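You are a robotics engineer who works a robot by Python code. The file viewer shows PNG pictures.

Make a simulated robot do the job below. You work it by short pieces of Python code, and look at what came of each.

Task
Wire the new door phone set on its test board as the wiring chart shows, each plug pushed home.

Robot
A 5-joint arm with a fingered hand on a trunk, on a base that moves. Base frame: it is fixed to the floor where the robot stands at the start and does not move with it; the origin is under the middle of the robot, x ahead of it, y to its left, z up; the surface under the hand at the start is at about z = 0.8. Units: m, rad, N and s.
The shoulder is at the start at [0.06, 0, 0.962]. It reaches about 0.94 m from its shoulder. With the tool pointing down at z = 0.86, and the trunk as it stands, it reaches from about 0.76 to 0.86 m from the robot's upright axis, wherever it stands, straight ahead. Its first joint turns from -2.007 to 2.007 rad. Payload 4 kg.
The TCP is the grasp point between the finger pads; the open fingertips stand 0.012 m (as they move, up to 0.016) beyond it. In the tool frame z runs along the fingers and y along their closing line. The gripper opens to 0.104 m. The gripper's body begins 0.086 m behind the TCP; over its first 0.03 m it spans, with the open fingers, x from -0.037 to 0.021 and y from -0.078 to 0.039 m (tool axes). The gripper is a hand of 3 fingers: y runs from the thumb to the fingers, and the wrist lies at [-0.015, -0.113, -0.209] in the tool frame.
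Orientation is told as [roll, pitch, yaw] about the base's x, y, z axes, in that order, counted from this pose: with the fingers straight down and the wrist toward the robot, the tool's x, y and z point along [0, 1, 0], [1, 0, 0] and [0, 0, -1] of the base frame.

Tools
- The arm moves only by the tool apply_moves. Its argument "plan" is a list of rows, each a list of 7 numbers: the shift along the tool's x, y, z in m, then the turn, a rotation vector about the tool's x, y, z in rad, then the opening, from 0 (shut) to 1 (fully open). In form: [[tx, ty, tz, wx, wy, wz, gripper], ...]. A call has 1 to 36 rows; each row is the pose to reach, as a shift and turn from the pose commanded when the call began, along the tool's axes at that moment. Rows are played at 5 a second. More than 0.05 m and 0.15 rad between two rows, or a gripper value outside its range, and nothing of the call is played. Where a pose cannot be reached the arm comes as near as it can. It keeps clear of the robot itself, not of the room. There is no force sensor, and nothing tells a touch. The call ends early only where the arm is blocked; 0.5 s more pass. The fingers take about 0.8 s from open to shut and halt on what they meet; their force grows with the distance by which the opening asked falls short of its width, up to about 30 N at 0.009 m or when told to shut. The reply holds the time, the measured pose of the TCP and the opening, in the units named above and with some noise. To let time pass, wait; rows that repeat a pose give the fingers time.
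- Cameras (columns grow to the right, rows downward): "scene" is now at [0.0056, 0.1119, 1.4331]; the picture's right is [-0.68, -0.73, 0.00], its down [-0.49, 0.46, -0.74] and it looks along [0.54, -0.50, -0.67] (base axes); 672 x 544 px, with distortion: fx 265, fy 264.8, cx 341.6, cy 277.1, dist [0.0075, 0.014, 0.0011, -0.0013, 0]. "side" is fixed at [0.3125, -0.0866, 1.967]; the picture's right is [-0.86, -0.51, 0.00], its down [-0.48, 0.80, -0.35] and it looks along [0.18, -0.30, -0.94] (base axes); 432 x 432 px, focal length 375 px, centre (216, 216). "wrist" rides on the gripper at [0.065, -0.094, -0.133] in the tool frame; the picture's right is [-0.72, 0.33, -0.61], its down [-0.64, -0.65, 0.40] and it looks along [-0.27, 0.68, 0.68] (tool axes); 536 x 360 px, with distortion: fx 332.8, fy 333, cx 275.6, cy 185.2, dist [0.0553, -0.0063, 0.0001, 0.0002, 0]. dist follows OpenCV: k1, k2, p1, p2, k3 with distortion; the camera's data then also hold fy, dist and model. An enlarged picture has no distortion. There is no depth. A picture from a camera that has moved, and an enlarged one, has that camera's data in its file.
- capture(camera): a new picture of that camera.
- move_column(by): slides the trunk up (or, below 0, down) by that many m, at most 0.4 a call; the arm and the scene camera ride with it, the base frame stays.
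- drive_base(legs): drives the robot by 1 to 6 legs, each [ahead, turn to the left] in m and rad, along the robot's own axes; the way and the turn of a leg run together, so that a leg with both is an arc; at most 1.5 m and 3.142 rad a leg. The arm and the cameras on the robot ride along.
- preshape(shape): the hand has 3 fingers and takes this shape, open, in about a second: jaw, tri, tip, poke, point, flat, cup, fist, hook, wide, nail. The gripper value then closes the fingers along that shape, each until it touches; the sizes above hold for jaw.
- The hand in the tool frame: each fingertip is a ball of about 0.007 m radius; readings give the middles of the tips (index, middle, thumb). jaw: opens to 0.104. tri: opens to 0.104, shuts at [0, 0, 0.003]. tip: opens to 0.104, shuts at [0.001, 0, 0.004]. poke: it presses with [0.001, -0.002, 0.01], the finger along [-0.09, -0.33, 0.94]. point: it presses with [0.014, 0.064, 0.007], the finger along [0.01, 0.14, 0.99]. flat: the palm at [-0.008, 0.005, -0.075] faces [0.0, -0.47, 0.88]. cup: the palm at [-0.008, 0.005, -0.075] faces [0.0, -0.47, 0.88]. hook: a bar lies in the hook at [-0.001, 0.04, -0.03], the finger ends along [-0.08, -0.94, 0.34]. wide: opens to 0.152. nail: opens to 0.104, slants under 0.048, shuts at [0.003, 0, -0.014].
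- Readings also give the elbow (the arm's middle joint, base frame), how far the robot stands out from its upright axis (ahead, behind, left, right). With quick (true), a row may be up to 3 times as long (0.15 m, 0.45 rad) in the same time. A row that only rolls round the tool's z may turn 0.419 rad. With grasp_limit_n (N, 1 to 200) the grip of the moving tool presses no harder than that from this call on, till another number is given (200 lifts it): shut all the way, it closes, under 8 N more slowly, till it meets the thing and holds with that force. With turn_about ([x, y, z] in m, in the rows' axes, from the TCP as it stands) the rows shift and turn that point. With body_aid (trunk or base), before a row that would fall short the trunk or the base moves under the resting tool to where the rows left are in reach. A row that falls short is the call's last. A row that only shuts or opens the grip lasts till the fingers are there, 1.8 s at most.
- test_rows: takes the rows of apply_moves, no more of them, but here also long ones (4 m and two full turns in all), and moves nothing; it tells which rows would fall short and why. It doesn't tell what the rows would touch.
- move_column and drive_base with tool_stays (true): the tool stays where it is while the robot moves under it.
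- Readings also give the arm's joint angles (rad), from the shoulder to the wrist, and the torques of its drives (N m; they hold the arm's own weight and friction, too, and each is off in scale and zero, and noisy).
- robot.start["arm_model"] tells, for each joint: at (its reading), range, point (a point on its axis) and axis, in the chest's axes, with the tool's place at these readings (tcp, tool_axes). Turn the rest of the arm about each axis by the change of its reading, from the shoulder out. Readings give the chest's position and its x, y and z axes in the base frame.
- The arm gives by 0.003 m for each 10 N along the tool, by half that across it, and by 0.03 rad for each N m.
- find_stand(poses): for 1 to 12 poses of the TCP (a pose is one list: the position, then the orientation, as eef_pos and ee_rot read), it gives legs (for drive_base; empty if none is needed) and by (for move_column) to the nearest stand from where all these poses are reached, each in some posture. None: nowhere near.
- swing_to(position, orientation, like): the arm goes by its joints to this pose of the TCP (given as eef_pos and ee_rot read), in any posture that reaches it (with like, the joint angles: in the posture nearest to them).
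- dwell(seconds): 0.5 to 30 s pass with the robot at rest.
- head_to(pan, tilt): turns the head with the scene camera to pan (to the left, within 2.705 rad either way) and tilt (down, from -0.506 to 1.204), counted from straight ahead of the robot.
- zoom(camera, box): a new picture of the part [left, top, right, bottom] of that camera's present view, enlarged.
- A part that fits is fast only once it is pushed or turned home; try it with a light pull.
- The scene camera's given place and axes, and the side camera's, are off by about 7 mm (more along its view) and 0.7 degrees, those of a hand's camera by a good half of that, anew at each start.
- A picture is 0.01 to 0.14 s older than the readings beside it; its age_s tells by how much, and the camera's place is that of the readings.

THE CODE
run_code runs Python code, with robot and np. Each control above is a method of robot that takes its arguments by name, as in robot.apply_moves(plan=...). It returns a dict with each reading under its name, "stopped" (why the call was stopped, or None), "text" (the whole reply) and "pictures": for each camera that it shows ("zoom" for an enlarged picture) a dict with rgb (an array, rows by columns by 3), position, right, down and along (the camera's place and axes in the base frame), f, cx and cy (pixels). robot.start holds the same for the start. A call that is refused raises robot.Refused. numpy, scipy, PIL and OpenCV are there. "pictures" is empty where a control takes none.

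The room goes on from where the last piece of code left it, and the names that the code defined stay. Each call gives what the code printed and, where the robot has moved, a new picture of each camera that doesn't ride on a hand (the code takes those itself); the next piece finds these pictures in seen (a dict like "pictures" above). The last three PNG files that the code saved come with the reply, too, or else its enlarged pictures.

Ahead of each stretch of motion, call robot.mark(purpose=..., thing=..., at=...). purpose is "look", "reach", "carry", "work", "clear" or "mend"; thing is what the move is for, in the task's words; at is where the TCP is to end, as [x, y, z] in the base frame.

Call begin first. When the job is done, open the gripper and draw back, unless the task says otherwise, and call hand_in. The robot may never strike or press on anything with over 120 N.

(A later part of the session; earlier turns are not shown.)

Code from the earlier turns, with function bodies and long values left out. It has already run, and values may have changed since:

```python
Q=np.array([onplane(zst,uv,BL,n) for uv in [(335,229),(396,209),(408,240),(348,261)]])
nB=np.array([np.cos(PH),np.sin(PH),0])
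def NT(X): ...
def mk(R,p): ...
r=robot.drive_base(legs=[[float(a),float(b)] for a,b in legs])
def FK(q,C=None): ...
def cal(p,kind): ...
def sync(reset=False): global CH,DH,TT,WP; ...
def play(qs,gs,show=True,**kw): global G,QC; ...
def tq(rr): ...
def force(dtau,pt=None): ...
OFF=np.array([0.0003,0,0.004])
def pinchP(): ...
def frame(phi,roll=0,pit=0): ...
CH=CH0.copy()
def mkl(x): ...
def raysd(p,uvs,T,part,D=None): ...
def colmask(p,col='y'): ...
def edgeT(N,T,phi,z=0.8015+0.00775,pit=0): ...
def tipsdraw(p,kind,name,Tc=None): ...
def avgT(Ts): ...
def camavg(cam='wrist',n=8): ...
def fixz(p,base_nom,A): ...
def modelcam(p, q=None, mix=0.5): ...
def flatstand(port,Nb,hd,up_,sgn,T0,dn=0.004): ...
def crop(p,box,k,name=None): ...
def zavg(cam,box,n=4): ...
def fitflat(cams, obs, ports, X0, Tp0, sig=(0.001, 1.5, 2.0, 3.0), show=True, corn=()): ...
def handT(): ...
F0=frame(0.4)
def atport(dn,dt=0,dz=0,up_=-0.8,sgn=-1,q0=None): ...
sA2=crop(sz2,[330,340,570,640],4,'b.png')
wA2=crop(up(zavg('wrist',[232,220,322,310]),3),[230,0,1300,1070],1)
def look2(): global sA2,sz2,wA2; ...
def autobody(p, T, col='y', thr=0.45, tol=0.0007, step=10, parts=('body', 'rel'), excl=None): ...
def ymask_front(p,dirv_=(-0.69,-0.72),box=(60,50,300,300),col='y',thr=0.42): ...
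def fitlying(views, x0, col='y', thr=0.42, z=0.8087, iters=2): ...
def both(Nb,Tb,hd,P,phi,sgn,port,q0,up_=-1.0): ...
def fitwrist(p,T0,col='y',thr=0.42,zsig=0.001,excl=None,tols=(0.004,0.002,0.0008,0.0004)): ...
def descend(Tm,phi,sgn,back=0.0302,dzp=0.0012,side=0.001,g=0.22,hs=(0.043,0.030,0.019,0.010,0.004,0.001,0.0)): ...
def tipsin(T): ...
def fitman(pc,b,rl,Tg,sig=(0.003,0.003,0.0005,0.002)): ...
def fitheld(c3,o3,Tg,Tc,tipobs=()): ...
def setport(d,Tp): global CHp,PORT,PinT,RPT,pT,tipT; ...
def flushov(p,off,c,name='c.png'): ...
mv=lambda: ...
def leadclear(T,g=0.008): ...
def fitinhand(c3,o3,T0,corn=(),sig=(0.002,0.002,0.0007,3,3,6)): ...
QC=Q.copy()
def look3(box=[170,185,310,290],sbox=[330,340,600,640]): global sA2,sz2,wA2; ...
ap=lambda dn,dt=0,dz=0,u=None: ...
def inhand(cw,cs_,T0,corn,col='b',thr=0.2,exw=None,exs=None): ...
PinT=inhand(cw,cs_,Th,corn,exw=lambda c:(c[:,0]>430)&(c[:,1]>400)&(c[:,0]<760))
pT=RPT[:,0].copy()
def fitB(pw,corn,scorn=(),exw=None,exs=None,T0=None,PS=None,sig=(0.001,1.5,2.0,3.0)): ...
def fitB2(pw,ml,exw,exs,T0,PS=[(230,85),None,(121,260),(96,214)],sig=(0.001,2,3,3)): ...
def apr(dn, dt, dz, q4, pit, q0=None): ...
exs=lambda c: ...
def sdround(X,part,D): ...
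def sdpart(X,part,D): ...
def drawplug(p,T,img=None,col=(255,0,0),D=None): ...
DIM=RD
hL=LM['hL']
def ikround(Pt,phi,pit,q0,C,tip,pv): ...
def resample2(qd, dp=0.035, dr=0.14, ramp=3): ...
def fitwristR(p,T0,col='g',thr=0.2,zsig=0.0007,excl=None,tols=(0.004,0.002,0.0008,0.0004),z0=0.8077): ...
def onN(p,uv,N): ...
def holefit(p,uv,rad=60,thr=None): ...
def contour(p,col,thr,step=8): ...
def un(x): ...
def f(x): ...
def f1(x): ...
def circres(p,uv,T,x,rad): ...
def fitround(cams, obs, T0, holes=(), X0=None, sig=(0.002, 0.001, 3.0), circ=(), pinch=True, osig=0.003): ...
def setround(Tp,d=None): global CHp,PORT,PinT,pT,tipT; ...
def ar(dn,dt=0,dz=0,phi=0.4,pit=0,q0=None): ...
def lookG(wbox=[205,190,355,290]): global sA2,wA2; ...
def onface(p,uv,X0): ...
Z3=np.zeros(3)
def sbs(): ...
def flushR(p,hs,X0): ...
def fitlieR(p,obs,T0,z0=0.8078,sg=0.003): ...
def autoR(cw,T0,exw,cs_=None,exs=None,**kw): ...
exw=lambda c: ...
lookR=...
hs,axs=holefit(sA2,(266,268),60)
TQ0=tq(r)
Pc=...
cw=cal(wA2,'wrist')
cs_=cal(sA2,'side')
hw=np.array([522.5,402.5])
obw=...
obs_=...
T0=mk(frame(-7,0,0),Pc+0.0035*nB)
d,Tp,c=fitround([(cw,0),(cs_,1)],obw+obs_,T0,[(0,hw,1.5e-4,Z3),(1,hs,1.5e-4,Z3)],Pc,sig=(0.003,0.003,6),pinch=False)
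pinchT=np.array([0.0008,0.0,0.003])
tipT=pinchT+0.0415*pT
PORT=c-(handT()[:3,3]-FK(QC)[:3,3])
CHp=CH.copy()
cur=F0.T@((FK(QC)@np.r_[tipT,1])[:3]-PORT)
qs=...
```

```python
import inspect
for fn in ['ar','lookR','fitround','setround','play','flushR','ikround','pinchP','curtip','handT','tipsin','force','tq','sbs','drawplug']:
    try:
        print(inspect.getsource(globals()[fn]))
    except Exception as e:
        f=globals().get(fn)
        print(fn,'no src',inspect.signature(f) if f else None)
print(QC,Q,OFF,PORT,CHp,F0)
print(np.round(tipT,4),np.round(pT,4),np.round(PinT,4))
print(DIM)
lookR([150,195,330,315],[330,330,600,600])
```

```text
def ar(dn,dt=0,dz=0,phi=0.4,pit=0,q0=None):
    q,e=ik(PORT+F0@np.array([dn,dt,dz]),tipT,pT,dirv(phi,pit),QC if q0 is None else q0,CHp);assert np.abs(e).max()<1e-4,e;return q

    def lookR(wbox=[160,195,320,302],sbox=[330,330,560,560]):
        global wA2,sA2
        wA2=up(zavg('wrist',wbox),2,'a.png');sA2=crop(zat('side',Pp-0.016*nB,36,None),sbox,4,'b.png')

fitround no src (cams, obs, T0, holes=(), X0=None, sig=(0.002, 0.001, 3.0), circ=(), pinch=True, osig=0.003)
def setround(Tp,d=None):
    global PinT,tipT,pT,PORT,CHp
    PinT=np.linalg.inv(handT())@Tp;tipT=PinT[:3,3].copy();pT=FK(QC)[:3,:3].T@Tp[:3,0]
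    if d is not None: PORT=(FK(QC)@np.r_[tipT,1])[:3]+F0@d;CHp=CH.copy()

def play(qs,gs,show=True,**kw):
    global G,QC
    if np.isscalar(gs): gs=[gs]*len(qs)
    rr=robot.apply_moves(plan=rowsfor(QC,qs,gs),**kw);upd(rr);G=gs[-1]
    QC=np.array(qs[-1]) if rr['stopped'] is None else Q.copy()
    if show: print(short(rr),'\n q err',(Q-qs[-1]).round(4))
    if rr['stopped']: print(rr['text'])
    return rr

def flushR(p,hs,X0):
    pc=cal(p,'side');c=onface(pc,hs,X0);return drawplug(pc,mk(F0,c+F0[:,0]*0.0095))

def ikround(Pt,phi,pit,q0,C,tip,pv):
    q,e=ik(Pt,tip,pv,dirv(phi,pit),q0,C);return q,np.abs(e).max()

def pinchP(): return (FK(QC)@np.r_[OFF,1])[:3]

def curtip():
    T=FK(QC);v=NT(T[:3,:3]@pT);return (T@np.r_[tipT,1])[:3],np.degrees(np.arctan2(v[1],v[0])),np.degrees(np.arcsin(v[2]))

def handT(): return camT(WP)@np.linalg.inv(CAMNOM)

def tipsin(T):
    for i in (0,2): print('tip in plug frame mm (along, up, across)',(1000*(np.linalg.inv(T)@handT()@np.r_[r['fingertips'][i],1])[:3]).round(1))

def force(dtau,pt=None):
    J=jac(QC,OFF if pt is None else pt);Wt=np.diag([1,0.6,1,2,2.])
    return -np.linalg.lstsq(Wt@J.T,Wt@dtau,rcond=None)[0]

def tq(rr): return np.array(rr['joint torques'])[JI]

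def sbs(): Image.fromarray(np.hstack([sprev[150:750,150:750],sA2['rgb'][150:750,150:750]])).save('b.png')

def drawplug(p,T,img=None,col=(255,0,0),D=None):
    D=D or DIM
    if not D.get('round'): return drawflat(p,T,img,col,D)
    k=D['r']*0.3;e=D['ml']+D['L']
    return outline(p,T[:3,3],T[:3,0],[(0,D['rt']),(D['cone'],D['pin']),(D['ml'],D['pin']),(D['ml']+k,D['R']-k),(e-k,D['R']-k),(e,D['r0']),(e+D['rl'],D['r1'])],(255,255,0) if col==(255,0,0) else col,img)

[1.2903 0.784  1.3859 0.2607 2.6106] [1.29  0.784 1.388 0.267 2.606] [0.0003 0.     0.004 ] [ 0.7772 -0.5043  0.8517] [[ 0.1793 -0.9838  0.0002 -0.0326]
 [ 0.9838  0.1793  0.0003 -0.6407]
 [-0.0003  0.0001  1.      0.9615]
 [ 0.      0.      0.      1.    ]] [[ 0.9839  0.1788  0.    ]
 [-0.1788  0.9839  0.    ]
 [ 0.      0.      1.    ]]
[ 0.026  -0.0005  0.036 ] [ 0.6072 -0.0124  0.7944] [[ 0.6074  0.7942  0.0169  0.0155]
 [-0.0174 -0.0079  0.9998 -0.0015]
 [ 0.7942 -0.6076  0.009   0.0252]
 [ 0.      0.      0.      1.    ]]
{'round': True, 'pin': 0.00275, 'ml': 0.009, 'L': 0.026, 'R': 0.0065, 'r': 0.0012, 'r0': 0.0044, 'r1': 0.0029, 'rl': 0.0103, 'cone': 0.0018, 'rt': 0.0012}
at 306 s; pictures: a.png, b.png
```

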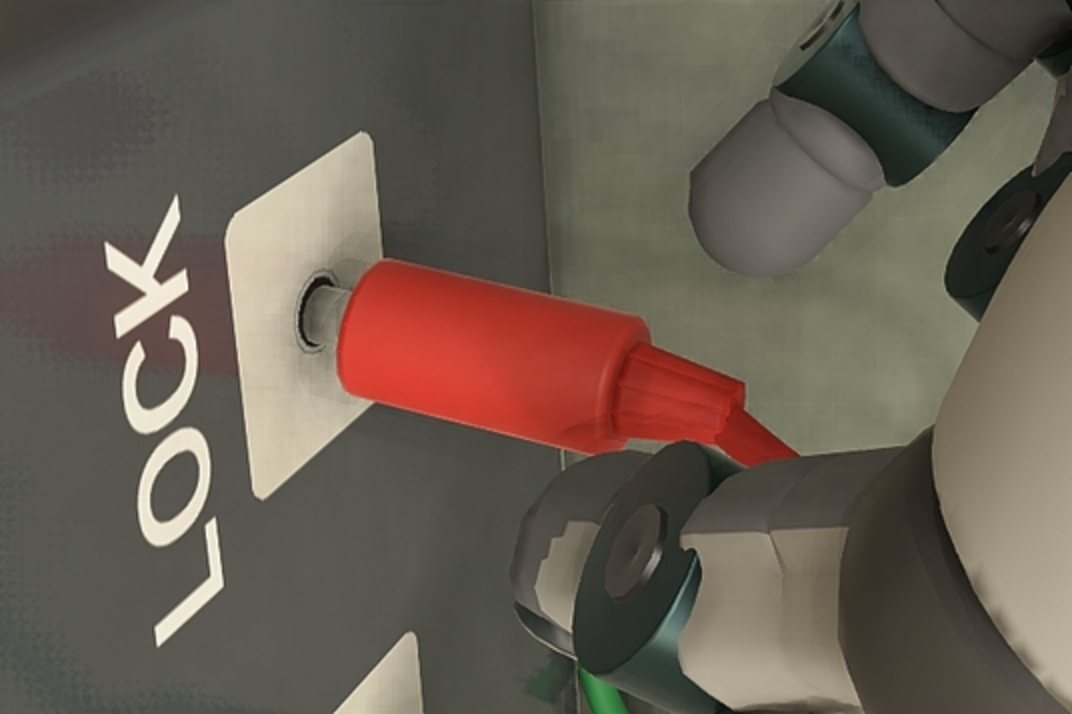

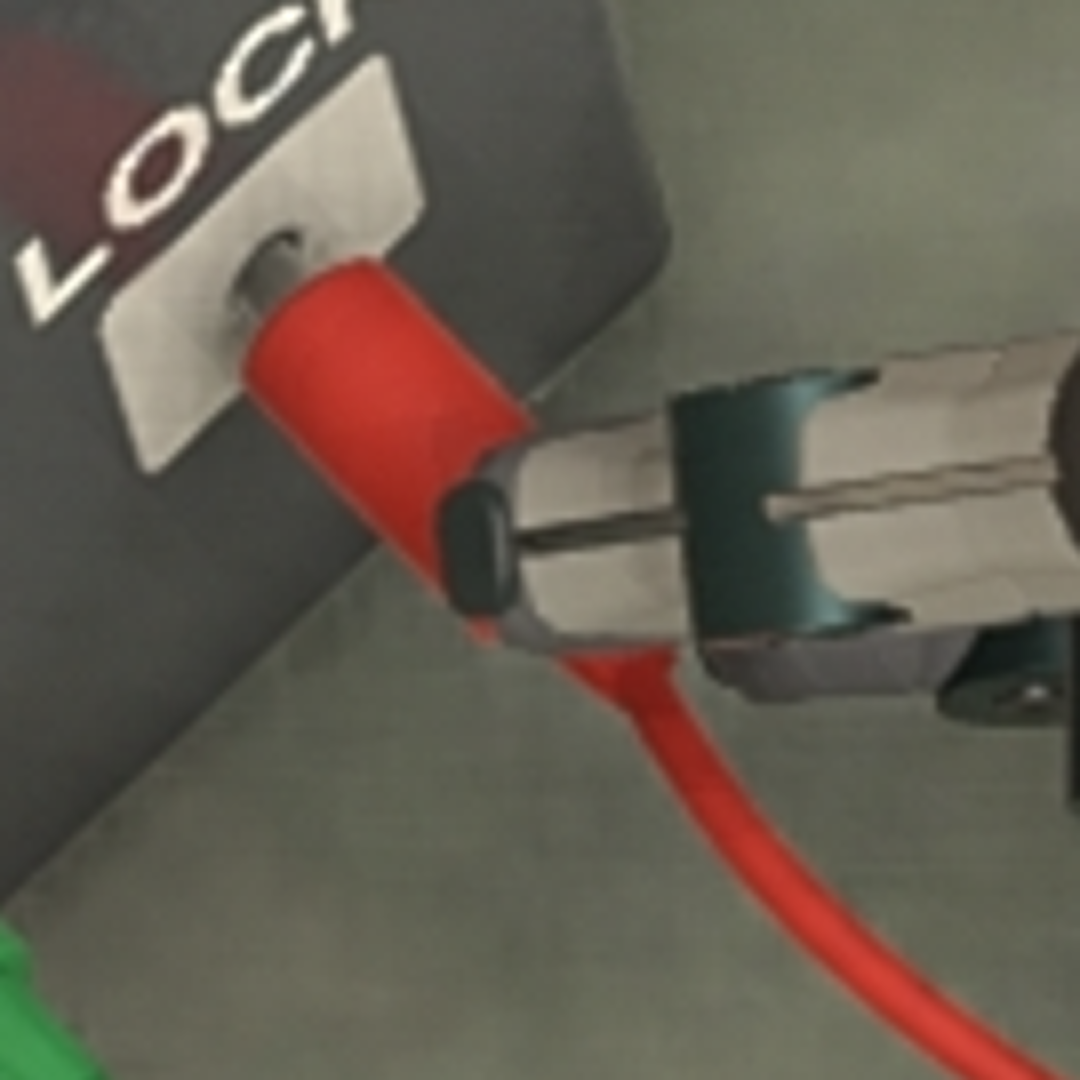

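```python
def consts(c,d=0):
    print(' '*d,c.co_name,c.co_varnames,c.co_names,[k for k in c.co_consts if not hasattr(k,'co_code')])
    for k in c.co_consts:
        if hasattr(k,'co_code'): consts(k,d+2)
consts(fitround.__code__)
for nm in ['obs','cams','holes','circ']:
    if nm in globals():
        v=globals()[nm]
        try: print(nm,[ (o[0] if not isinstance(o[0],dict) else 'pic',)+tuple(o[1:]) for o in v])
        except Exception as e: print(nm,type(v))
print(r['fingertips'])
```

```text
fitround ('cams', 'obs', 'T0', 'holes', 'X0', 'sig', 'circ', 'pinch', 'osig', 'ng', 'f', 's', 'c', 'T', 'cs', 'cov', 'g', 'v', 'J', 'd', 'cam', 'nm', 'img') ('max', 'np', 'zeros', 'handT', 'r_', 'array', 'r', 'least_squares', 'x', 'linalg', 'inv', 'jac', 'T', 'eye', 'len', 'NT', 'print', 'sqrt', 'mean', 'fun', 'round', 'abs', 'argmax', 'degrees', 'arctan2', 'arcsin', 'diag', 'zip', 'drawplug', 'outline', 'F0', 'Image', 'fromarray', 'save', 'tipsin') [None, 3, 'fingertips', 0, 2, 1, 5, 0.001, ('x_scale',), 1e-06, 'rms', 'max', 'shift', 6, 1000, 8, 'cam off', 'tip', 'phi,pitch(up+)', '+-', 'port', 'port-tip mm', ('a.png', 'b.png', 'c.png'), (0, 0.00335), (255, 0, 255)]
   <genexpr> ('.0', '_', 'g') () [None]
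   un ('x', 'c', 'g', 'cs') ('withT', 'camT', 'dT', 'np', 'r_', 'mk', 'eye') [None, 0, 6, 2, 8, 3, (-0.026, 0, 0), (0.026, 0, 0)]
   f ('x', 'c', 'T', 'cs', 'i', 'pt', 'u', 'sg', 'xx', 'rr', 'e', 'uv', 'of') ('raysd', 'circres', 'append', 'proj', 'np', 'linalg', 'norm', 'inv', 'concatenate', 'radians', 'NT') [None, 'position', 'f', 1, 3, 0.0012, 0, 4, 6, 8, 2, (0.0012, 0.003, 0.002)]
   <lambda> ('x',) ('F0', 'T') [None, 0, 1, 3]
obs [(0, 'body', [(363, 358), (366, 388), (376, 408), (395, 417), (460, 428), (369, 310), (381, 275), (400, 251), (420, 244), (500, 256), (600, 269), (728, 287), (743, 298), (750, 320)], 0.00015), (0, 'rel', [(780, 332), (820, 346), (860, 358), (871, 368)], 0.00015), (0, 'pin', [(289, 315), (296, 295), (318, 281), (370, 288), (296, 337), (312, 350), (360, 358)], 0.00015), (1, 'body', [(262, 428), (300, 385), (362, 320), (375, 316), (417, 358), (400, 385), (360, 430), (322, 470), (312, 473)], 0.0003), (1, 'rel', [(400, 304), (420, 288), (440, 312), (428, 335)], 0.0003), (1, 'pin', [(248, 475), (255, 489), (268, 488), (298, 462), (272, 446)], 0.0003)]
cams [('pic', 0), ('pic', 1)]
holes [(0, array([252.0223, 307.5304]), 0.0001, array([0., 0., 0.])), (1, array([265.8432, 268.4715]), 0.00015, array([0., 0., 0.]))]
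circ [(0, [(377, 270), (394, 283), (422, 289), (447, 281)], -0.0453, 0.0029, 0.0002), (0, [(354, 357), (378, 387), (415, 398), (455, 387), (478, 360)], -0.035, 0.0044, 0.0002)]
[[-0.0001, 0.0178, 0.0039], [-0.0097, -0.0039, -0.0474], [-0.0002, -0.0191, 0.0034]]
at 306 s; pictures: none, as the robot has not moved
```

```python
cams=[(cal(wA2,'wrist'),0),(cal(sA2,'side'),1)]
obs=[(0,'body',[(338,352),(342,322),(354,291),(370,268),(387,259),(450,273),(550,296),(636,316),(648,328),(342,384),(357,397),(450,420),(550,442),(590,452)],0.00015),
(0,'rel',[(665,348),(700,362),(740,380),(640,438),(690,441)],0.0002),
(1,'body',[(243,365),(262,326),(300,286),(345,260),(372,260),(450,338),(528,420),(250,386),(350,497),(430,585),(475,634)],0.0003),
(1,'rel',[(568,662),(605,696)],0.0003)]
holes=[(0,np.array([319.,311.]),0.0001,np.zeros(3)),(1,np.array(hs),0.00015,np.zeros(3))]
T0=mk(F0,hL+0.004*F0[:,0])
d,Tp,c=fitround(cams,obs,T0,holes,hL,pinch=False)
print(d,NT(c),NT(Tp[:3,3]))
```

```text
rms 0.81 max 2.0 38 shift [-1.2  1.9 -2. ] [-2.3 -5.7] cam off [1.6 0.6] tip [ 0.862  -0.3505  0.8512] phi,pitch(up+) [-5.3  2.3] +- [0.7 0.4]
port [ 0.8582 -0.3506  0.8511] port-tip mm [-3.87 -0.07 -0.1 ] +- [0.19 0.21 0.38]
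tip in plug frame mm (along, up, across) [-41.8 -13.2 -14.4]
tip in plug frame mm (along, up, across) [-41.9   2.4  19. ]
[-0.0039 -0.0001 -0.0001] [ 0.8582 -0.3506  0.8511] [ 0.862  -0.3505  0.8512]
at 306 s; pictures: a.png, b.png
```

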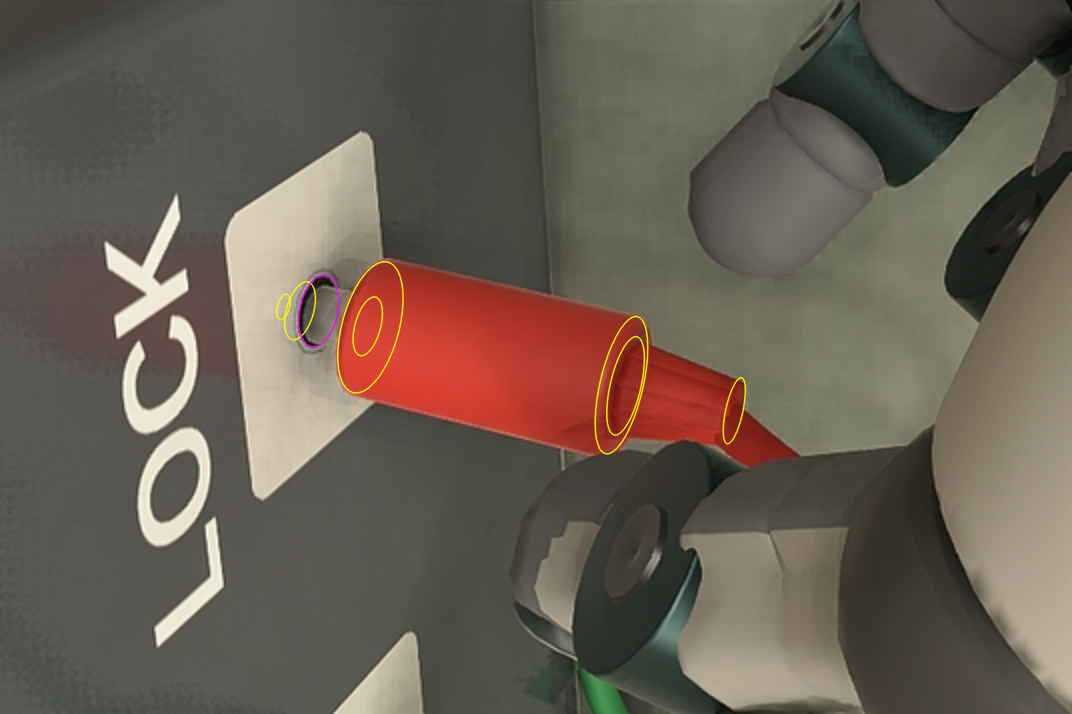

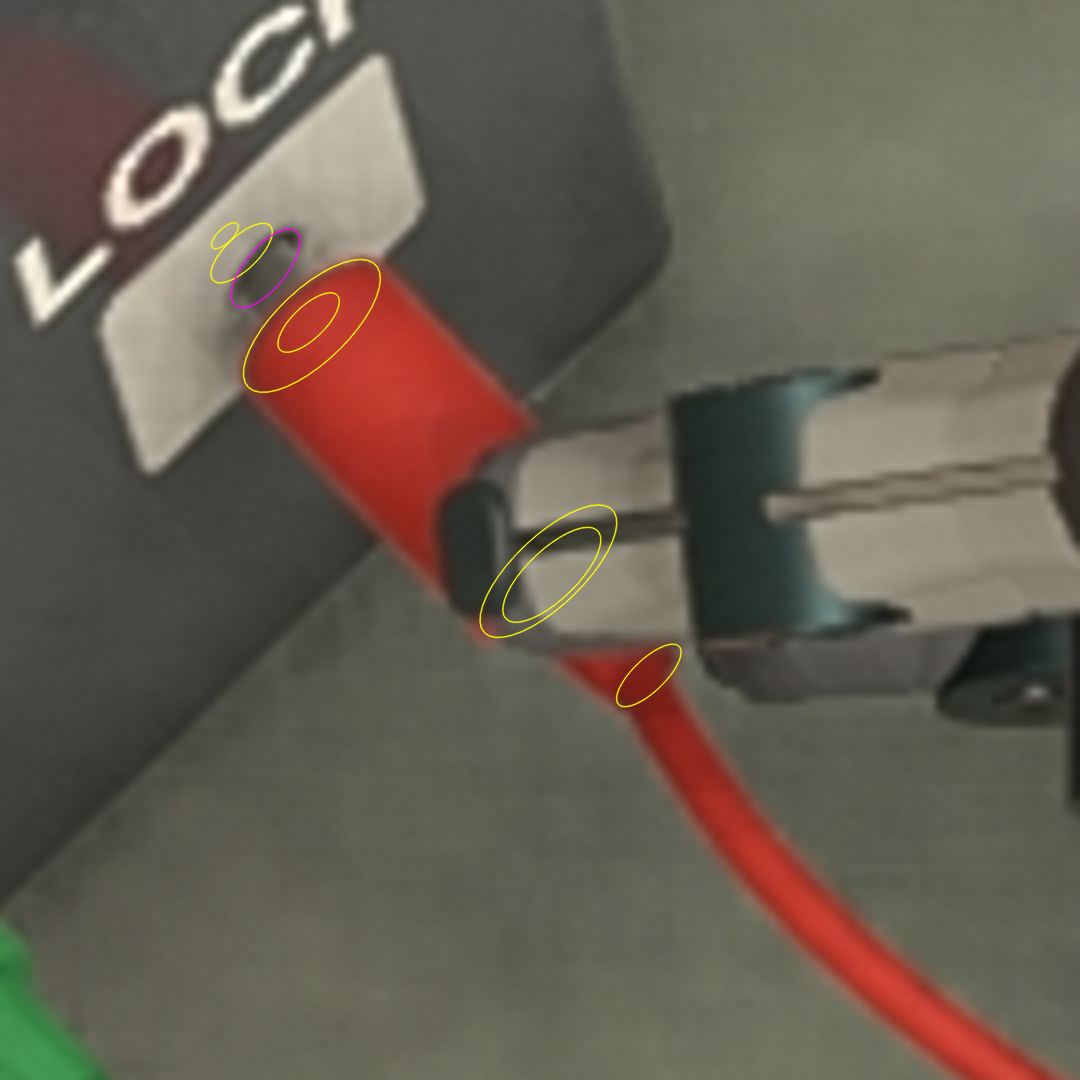

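```python
robot.mark(purpose='mend',thing='red plug in hub LOCK port: pinch its strain relief',at=list(map(float,pinchP())))
qa=ar(0.0038,0.0001,-0.0008);qb=ar(0.0040,0.0027,-0.0018)
rr=play([qa,qb,qb,qb,qb,qb],[0.2,0.16,0.12,0.08,0.04,0.0],grasp_limit_n=7)
print(r['fingertips'],force(tq(rr)-TQ0))
lookR([150,195,330,315],[330,330,600,600])
```

```text
t 309.4 stopped None NT [ 0.8171 -0.3519  0.8493] w 0.0099 tips [[0.0009, 0.0107, 0.0033], [-0.0085, -0.0022, -0.0577], [0.0002, -0.0077, 0.0017]] q [1.285 0.792 1.382 0.257 2.615] tq [ -0.38 -18.13  -6.53  -0.8   -0.34] chest z 0.9615 
 q err [ 0.0017 -0.0006  0.0039 -0.0012 -0.0048]
[[0.0009, 0.0107, 0.0033], [-0.0085, -0.0022, -0.0577], [0.0002, -0.0077, 0.0017]] [-3.0801 -1.4407  1.2835]
at 309 s; pictures: scene, side, a.png, b.png
```

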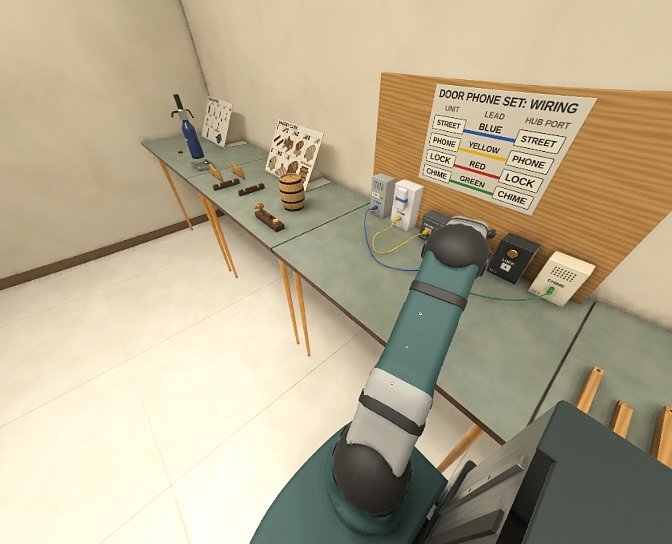

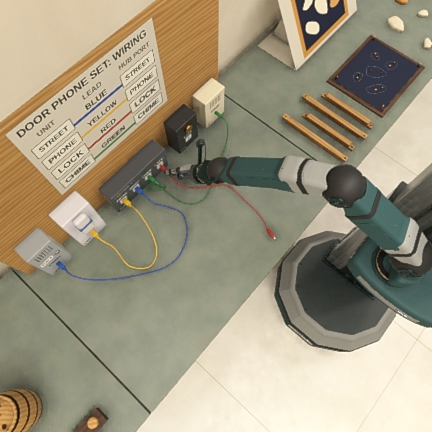

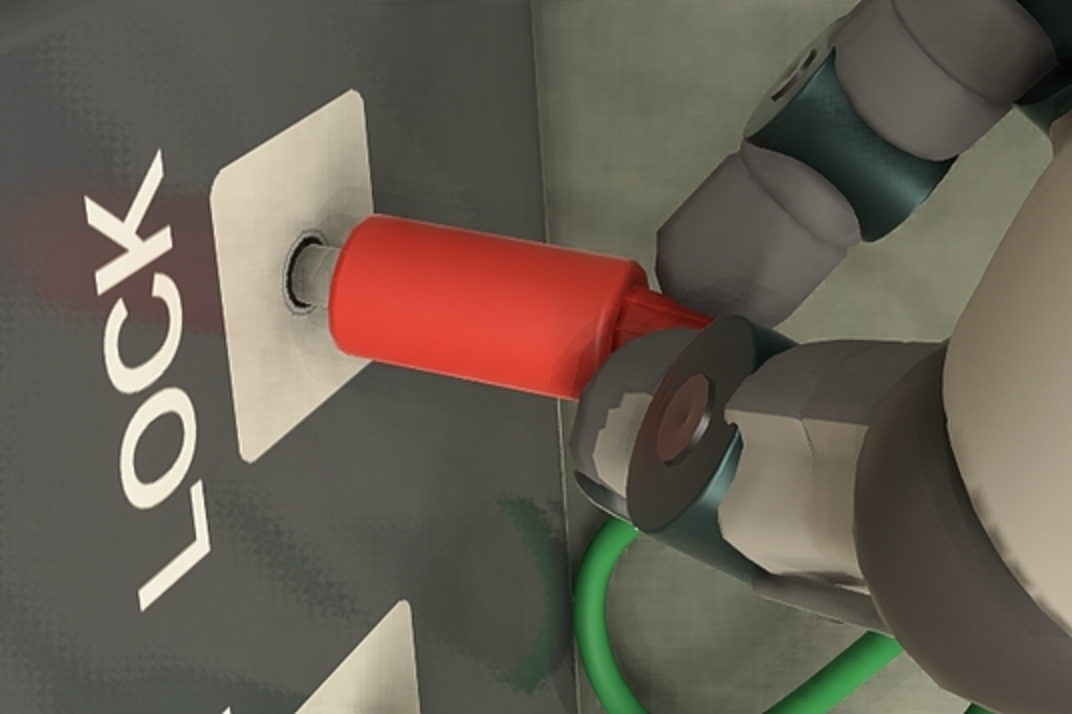

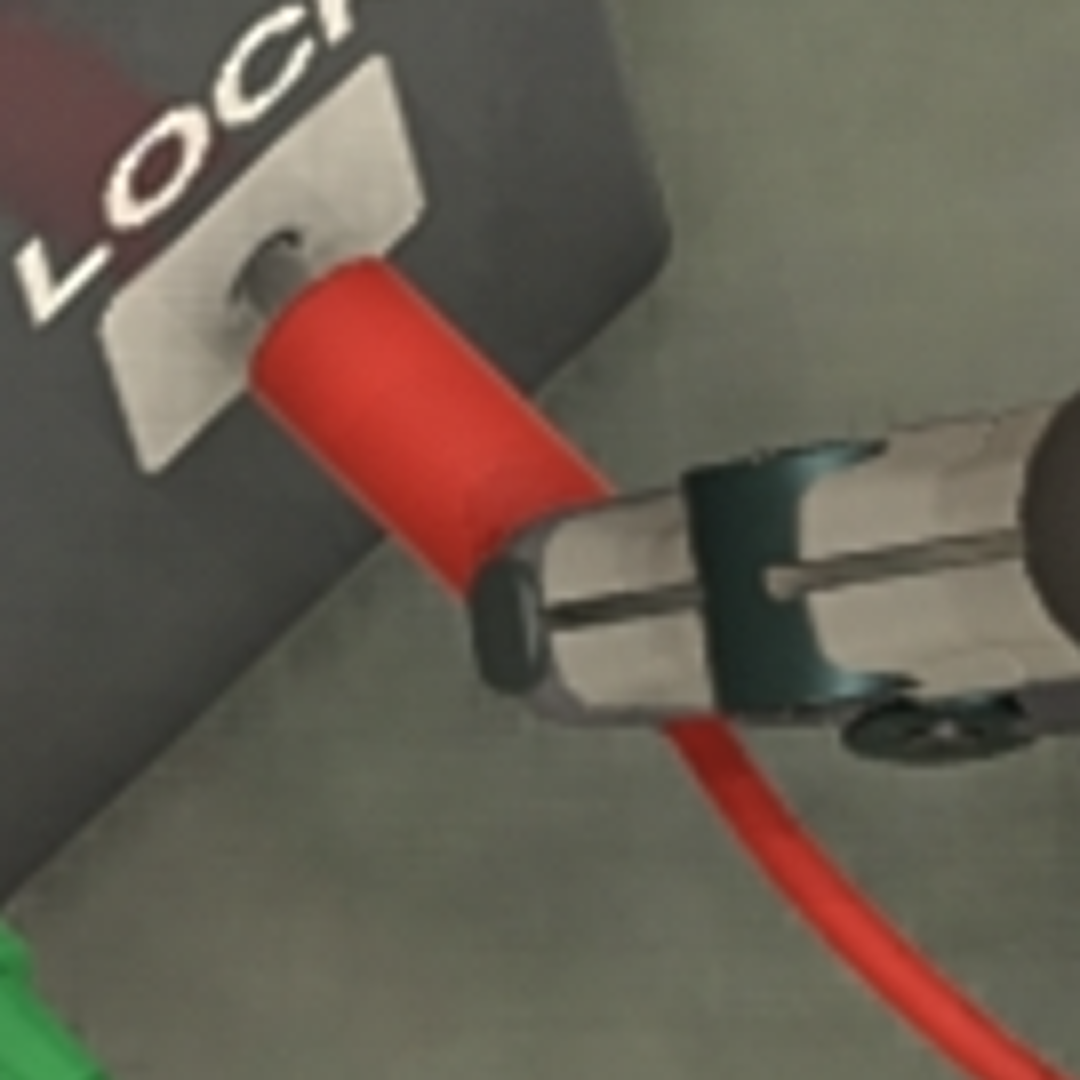

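```python
cams=[(cal(wA2,'wrist'),0),(cal(sA2,'side'),1)]
obs=[(0,'body',[(329,310),(333,275),(345,245),(360,222),(376,214),(450,226),(550,245),(630,259),(644,270),(332,338),(347,353),(450,375),(550,395),(575,399)],0.00015),
(0,'rel',[(660,292),(700,312)],0.0003),
(1,'body',[(248,370),(265,328),(302,286),(348,259),(374,259),(450,331),(530,408),(610,488),(255,391),(350,485),(430,565),(465,600)],0.0003)]
holes=[(0,np.array([306.5,272.]),0.0001,np.zeros(3)),(1,np.array(hs),0.00015,np.zeros(3))]
d,Tp,c=fitround(cams,obs,mk(F0,hL+0.004*F0[:,0]),holes,hL,pinch=False)
```

```text
rms 0.74 max 1.6 15 shift [-1.7  0.8 -1.3] [-2.8 -4.1] cam off [1.9 0. ] tip [ 0.8616 -0.3509  0.8521] phi,pitch(up+) [-3.7  2.8] +- [0.9 0.5]
port [ 0.8578 -0.3509  0.8524] port-tip mm [-3.79 -0.02  0.26] +- [0.2  0.24 0.44]
tip in plug frame mm (along, up, across) [-41.5  -9.6  -8.1]
tip in plug frame mm (along, up, across) [-42.6  -2.2   8.8]
at 309 s; pictures: a.png, b.png
```

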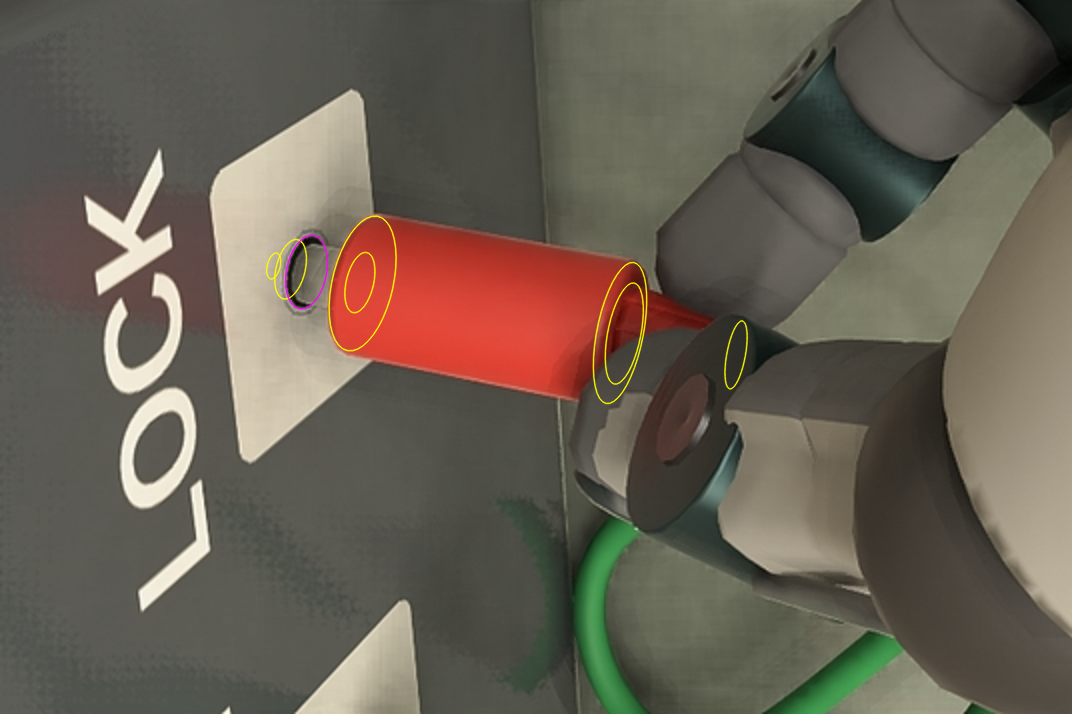

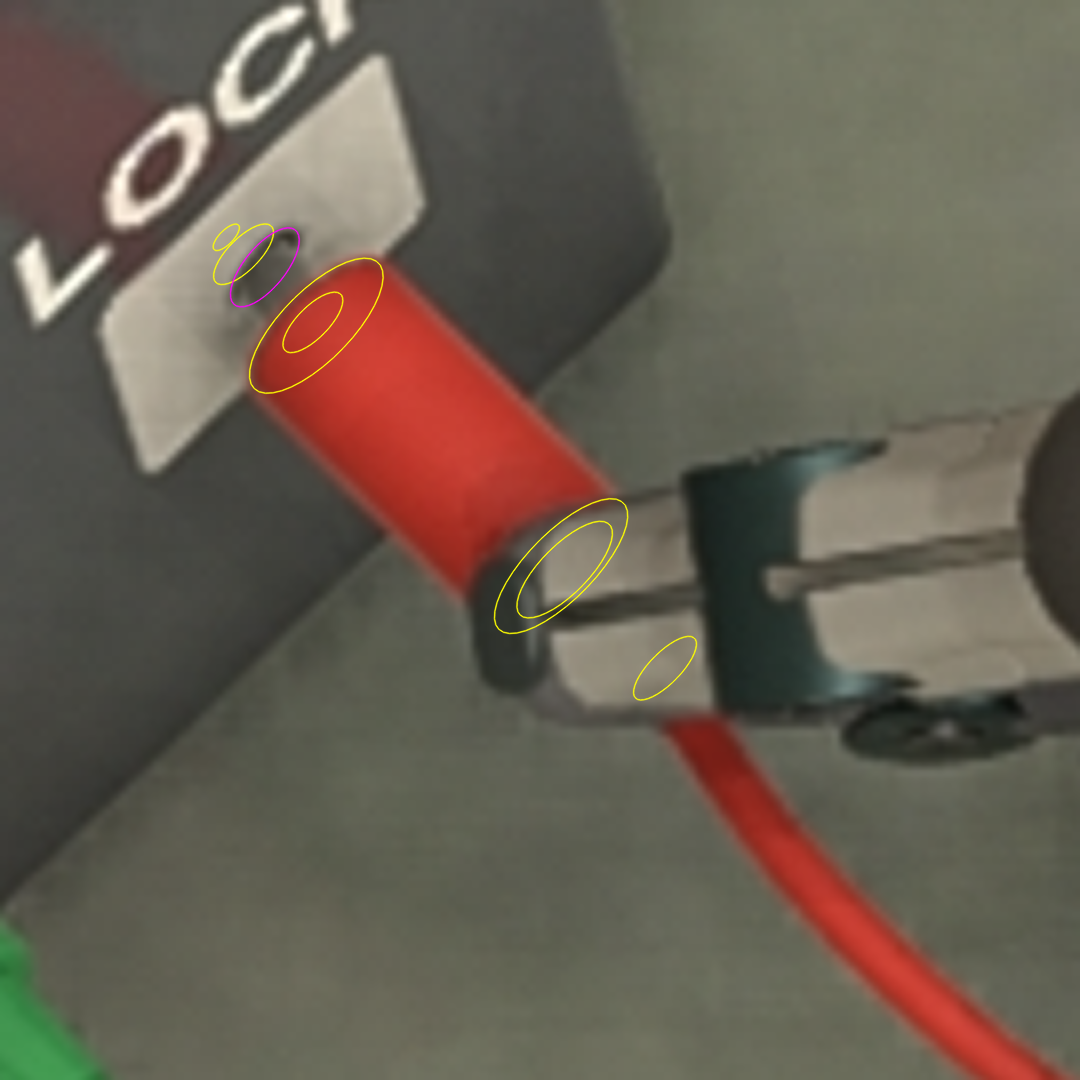

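```python
print(WP['position'],wA2['position'])
WP=wA2
tipsin(Tp)
print(NT((handT()@np.r_[OFF,1])[:3]),NT(pinchP()))
```

```text
[ 0.6598 -0.5665  0.9949] [ 0.6607 -0.5627  0.9921]
tip in plug frame mm (along, up, across) [-41.   -4.3 -10. ]
tip in plug frame mm (along, up, across) [-42.2   2.9   7. ]
[ 0.8212 -0.3472  0.8495] [ 0.8201 -0.3478  0.8495]
at 309 s; pictures: none, as the robot has not moved
```

```python
robot.mark(purpose='work',thing='push red plug home in hub LOCK port',at=list(map(float,pinchP()+0.008*nB)))
sprev=sA2['rgb'].copy()
rr=play([ar(0.0045,0.0013,-0.0009),ar(0.0055,0.0,0.0),ar(0.0075,0,0),ar(0.0095,0,0),ar(0.011,0,0)],0.0,grasp_limit_n=9)
print(r['fingertips'],force(tq(rr)-TQ0))
lookR([150,195,330,315],[330,330,600,600])
```

```text
t 310.7 stopped None NT [ 0.8203 -0.3528  0.8509] w 0.0099 tips [[0.0009, 0.0107, 0.0033], [-0.0091, -0.0022, -0.0577], [-0.0018, -0.0063, 0.0016]] q [1.288 0.803 1.356 0.278 2.609] tq [  1.53 -20.65  -9.53  -2.24  -0.15] chest z 0.9615 
 q err [-0.0017 -0.0041  0.0115 -0.0009 -0.0024]
[[0.0009, 0.0107, 0.0033], [-0.0091, -0.0022, -0.0577], [-0.0018, -0.0063, 0.0016]] [-9.6514 -0.8199 -1.0682]
at 311 s; pictures: scene, side, a.png, b.png
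```

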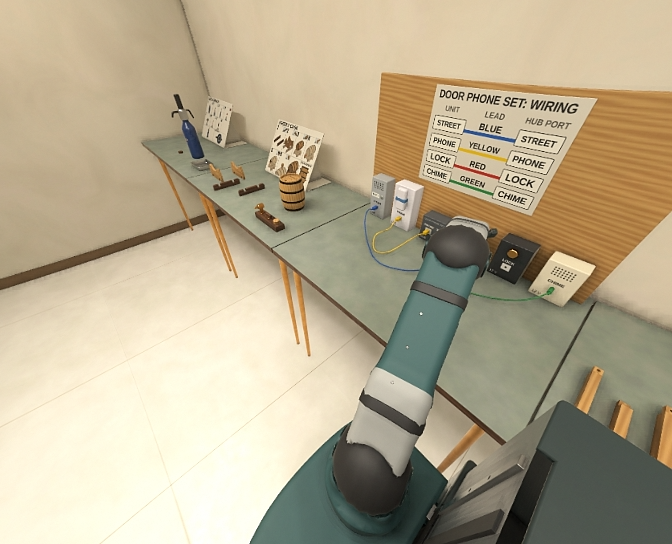

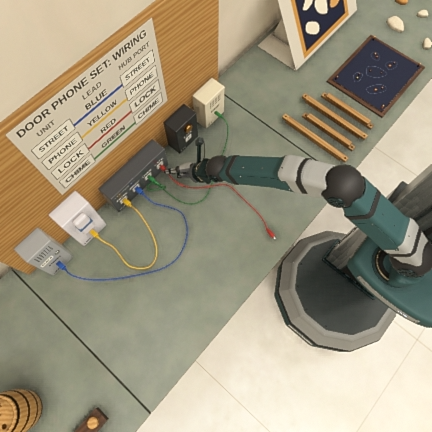

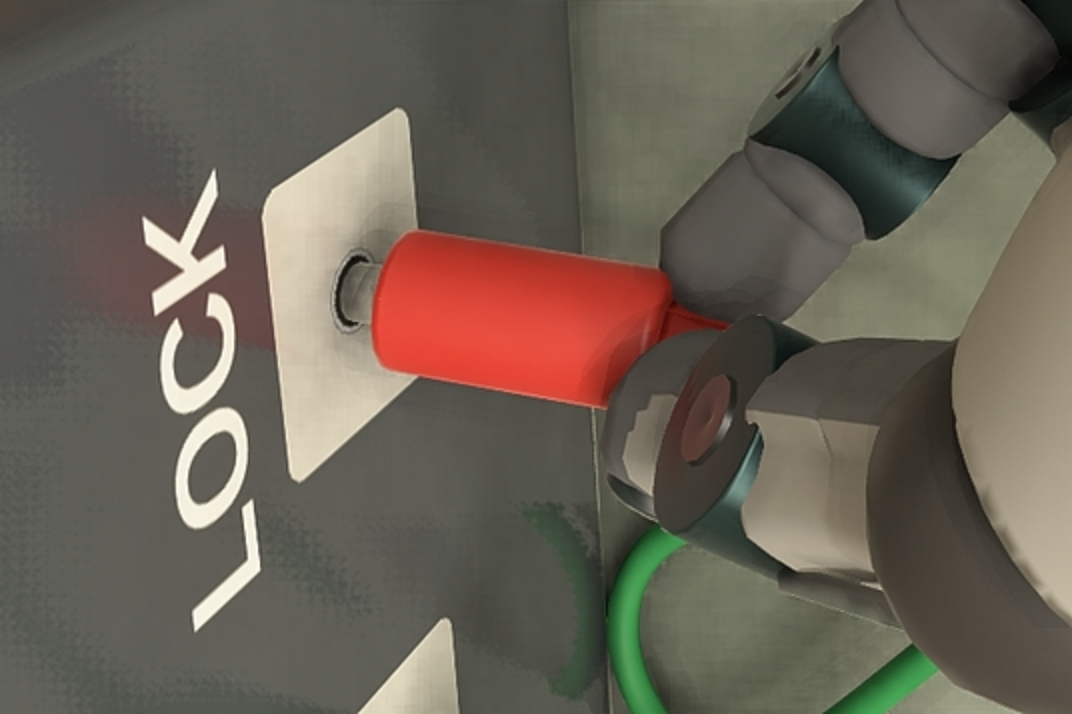

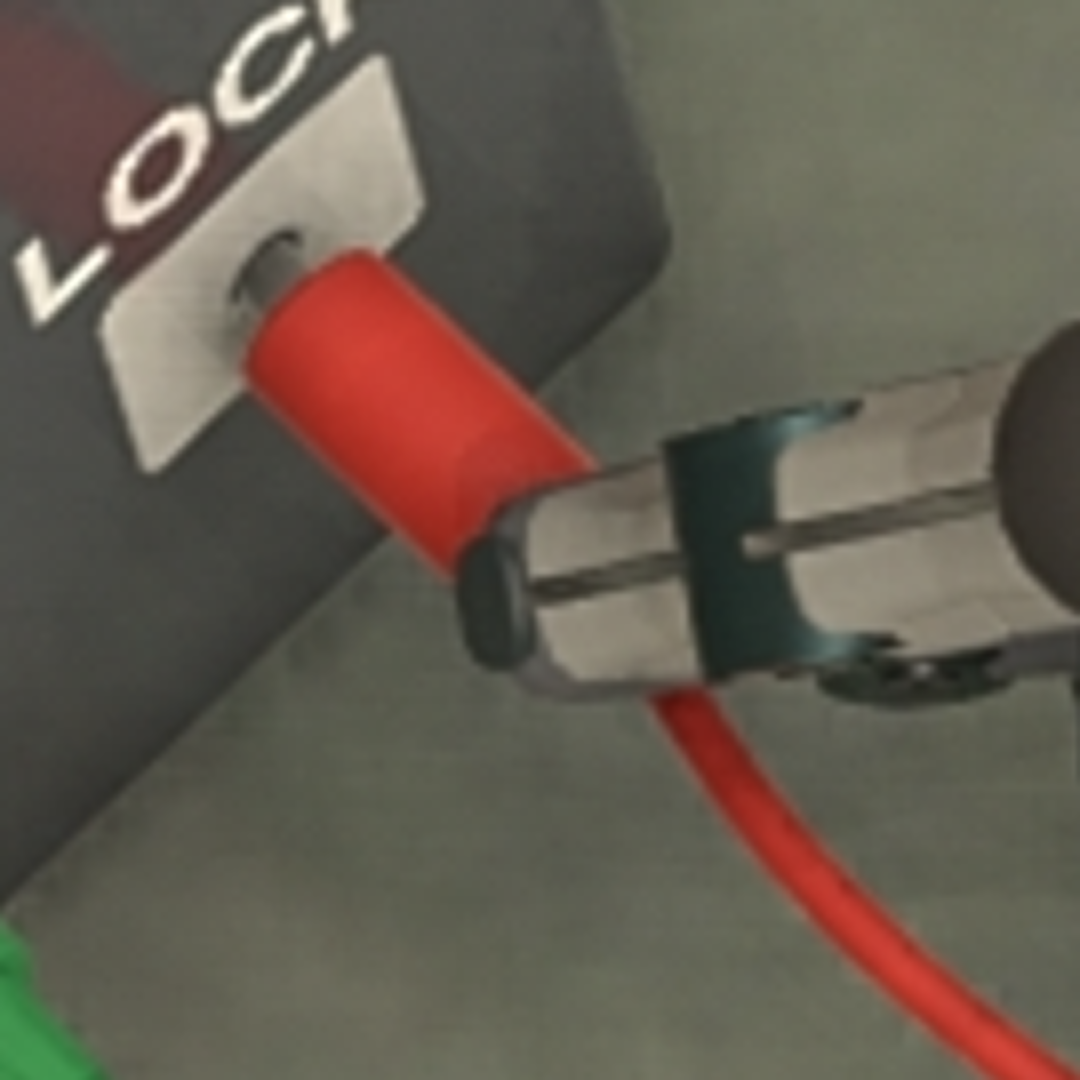

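```python
WP=wA2
cams=[(cal(wA2,'wrist'),0),(cal(sA2,'side'),1)]
obs=[(0,'body',[(371,325),(376,290),(387,260),(402,238),(418,230),(500,241),(580,253),(660,267),(376,356),(391,370),(470,385),(550,400),(603,408)],0.00015),
(0,'rel',[(690,308),(720,321)],0.0003),
(1,'body',[(242,362),(260,320),(297,279),(342,251),(368,251),(450,328),(530,405),(597,467),(249,384),(350,482),(420,549),(452,580)],0.0003)]
holes=[(0,np.array([354.5,290.]),0.0001,np.zeros(3)),(1,np.array(hs),0.00015,np.zeros(3))]
d,Tp,c=fitround(cams,obs,mk(F0,hL+0.004*F0[:,0]),holes,hL,pinch=False)
```

```text
rms 0.92 max 2.9 14 shift [-0.4  2.2 -0.7] [-1.9 -3.1] cam off [0.2 0.6] tip [ 0.863  -0.349   0.8524] phi,pitch(up+) [-2.7  1.9] +- [1.  0.6]
port [ 0.8584 -0.3492  0.853 ] port-tip mm [-4.59 -0.11  0.6 ] +- [0.2  0.25 0.46]
tip in plug frame mm (along, up, across) [-37.5  -5.3  -9. ]
tip in plug frame mm (along, up, across) [-40.1   2.8   6. ]
at 311 s; pictures: a.png, b.png
```

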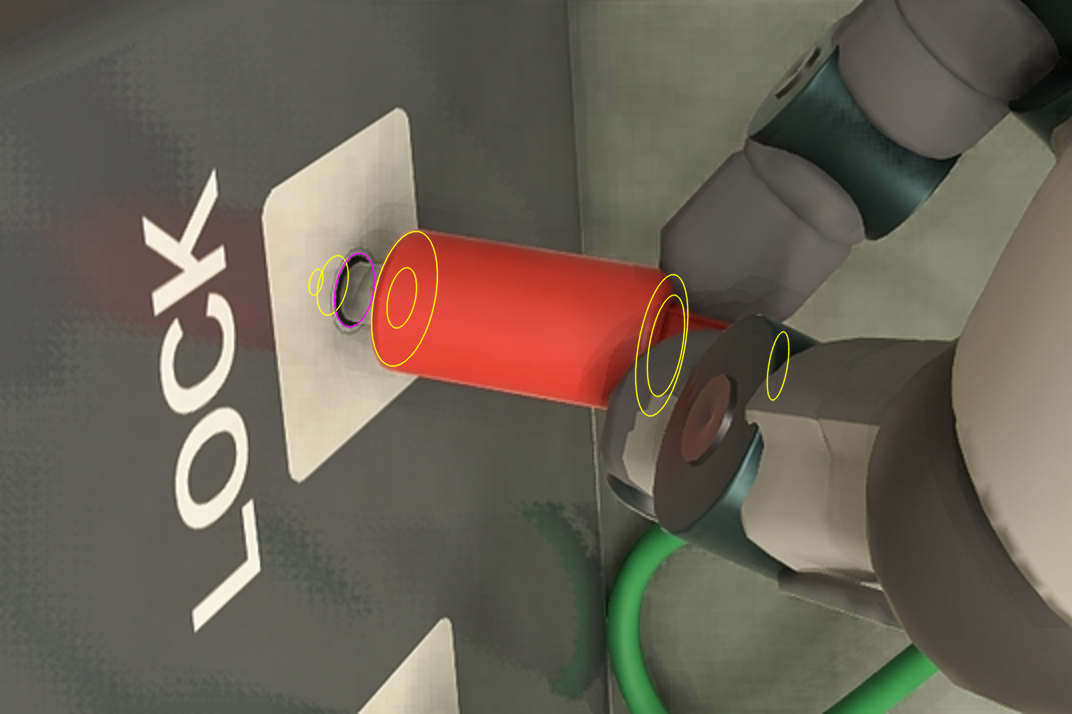

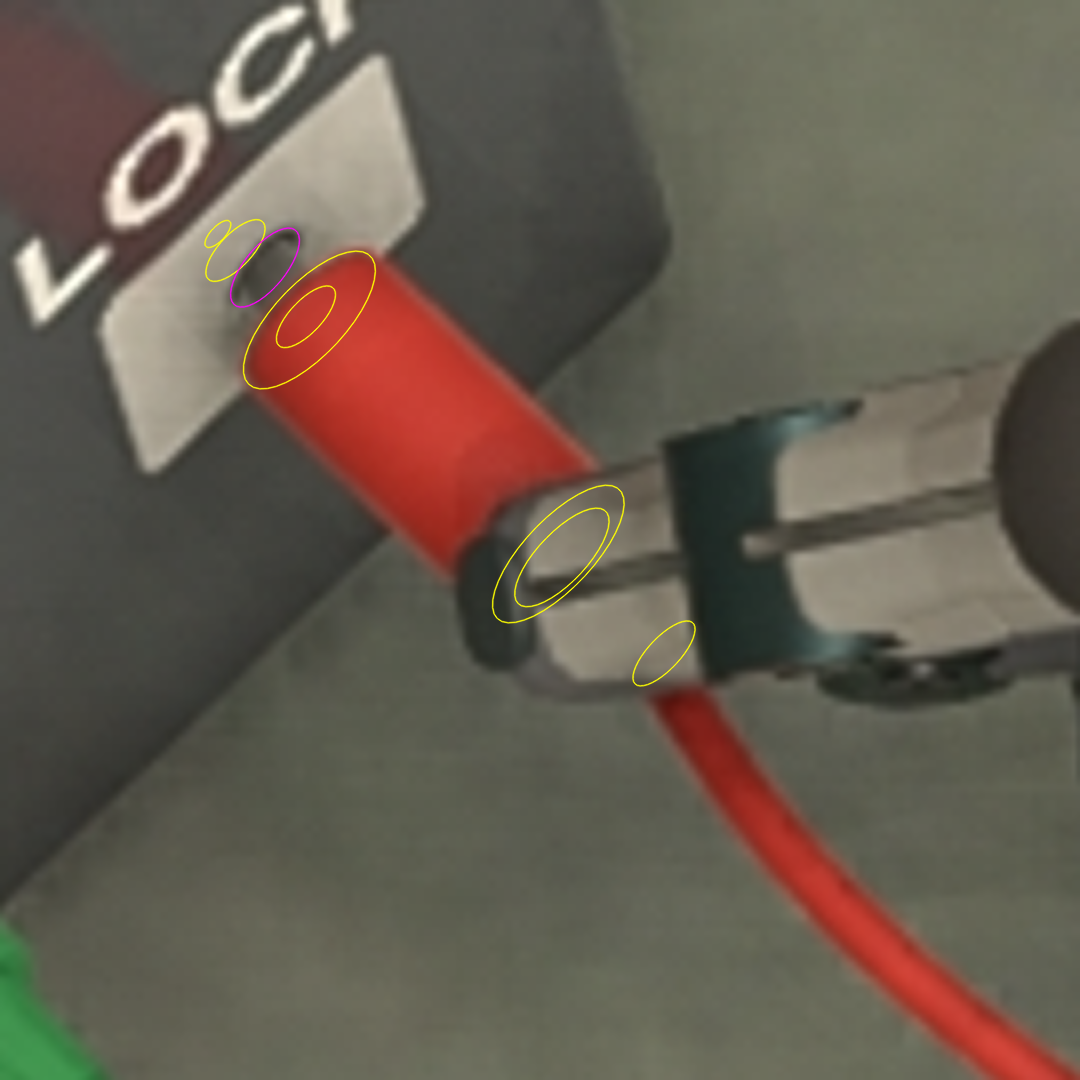

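```python
rr=play([ar(0.0115,-0.001,0.0005),ar(0.0125,-0.0018,0.001),ar(0.014,-0.002,0.001),ar(0.0155,-0.002,0.001)],0.0,grasp_limit_n=11)
print(r['fingertips'],force(tq(rr)-TQ0))
lookR([150,195,330,315],[330,330,600,600])
```

```text
t 312.0 stopped None NT [ 0.8242 -0.3557  0.8519] w 0.0055 tips [[0.001, 0.0093, 0.0045], [-0.0092, -0.0044, -0.0552], [-0.0019, -0.0065, 0.002]] q [1.293 0.808 1.342 0.291 2.606] tq [  2.22 -21.2  -11.25  -3.13  -0.1 ] chest z 0.963 
 q err [-0.001  -0.0087  0.0192 -0.0011  0.0004]
[[0.001, 0.0093, 0.0045], [-0.0092, -0.0044, -0.0552], [-0.0019, -0.0065, 0.002]] [-15.4473  -1.6023  -0.9677]
at 312 s; pictures: scene, side, a.png, b.png
```

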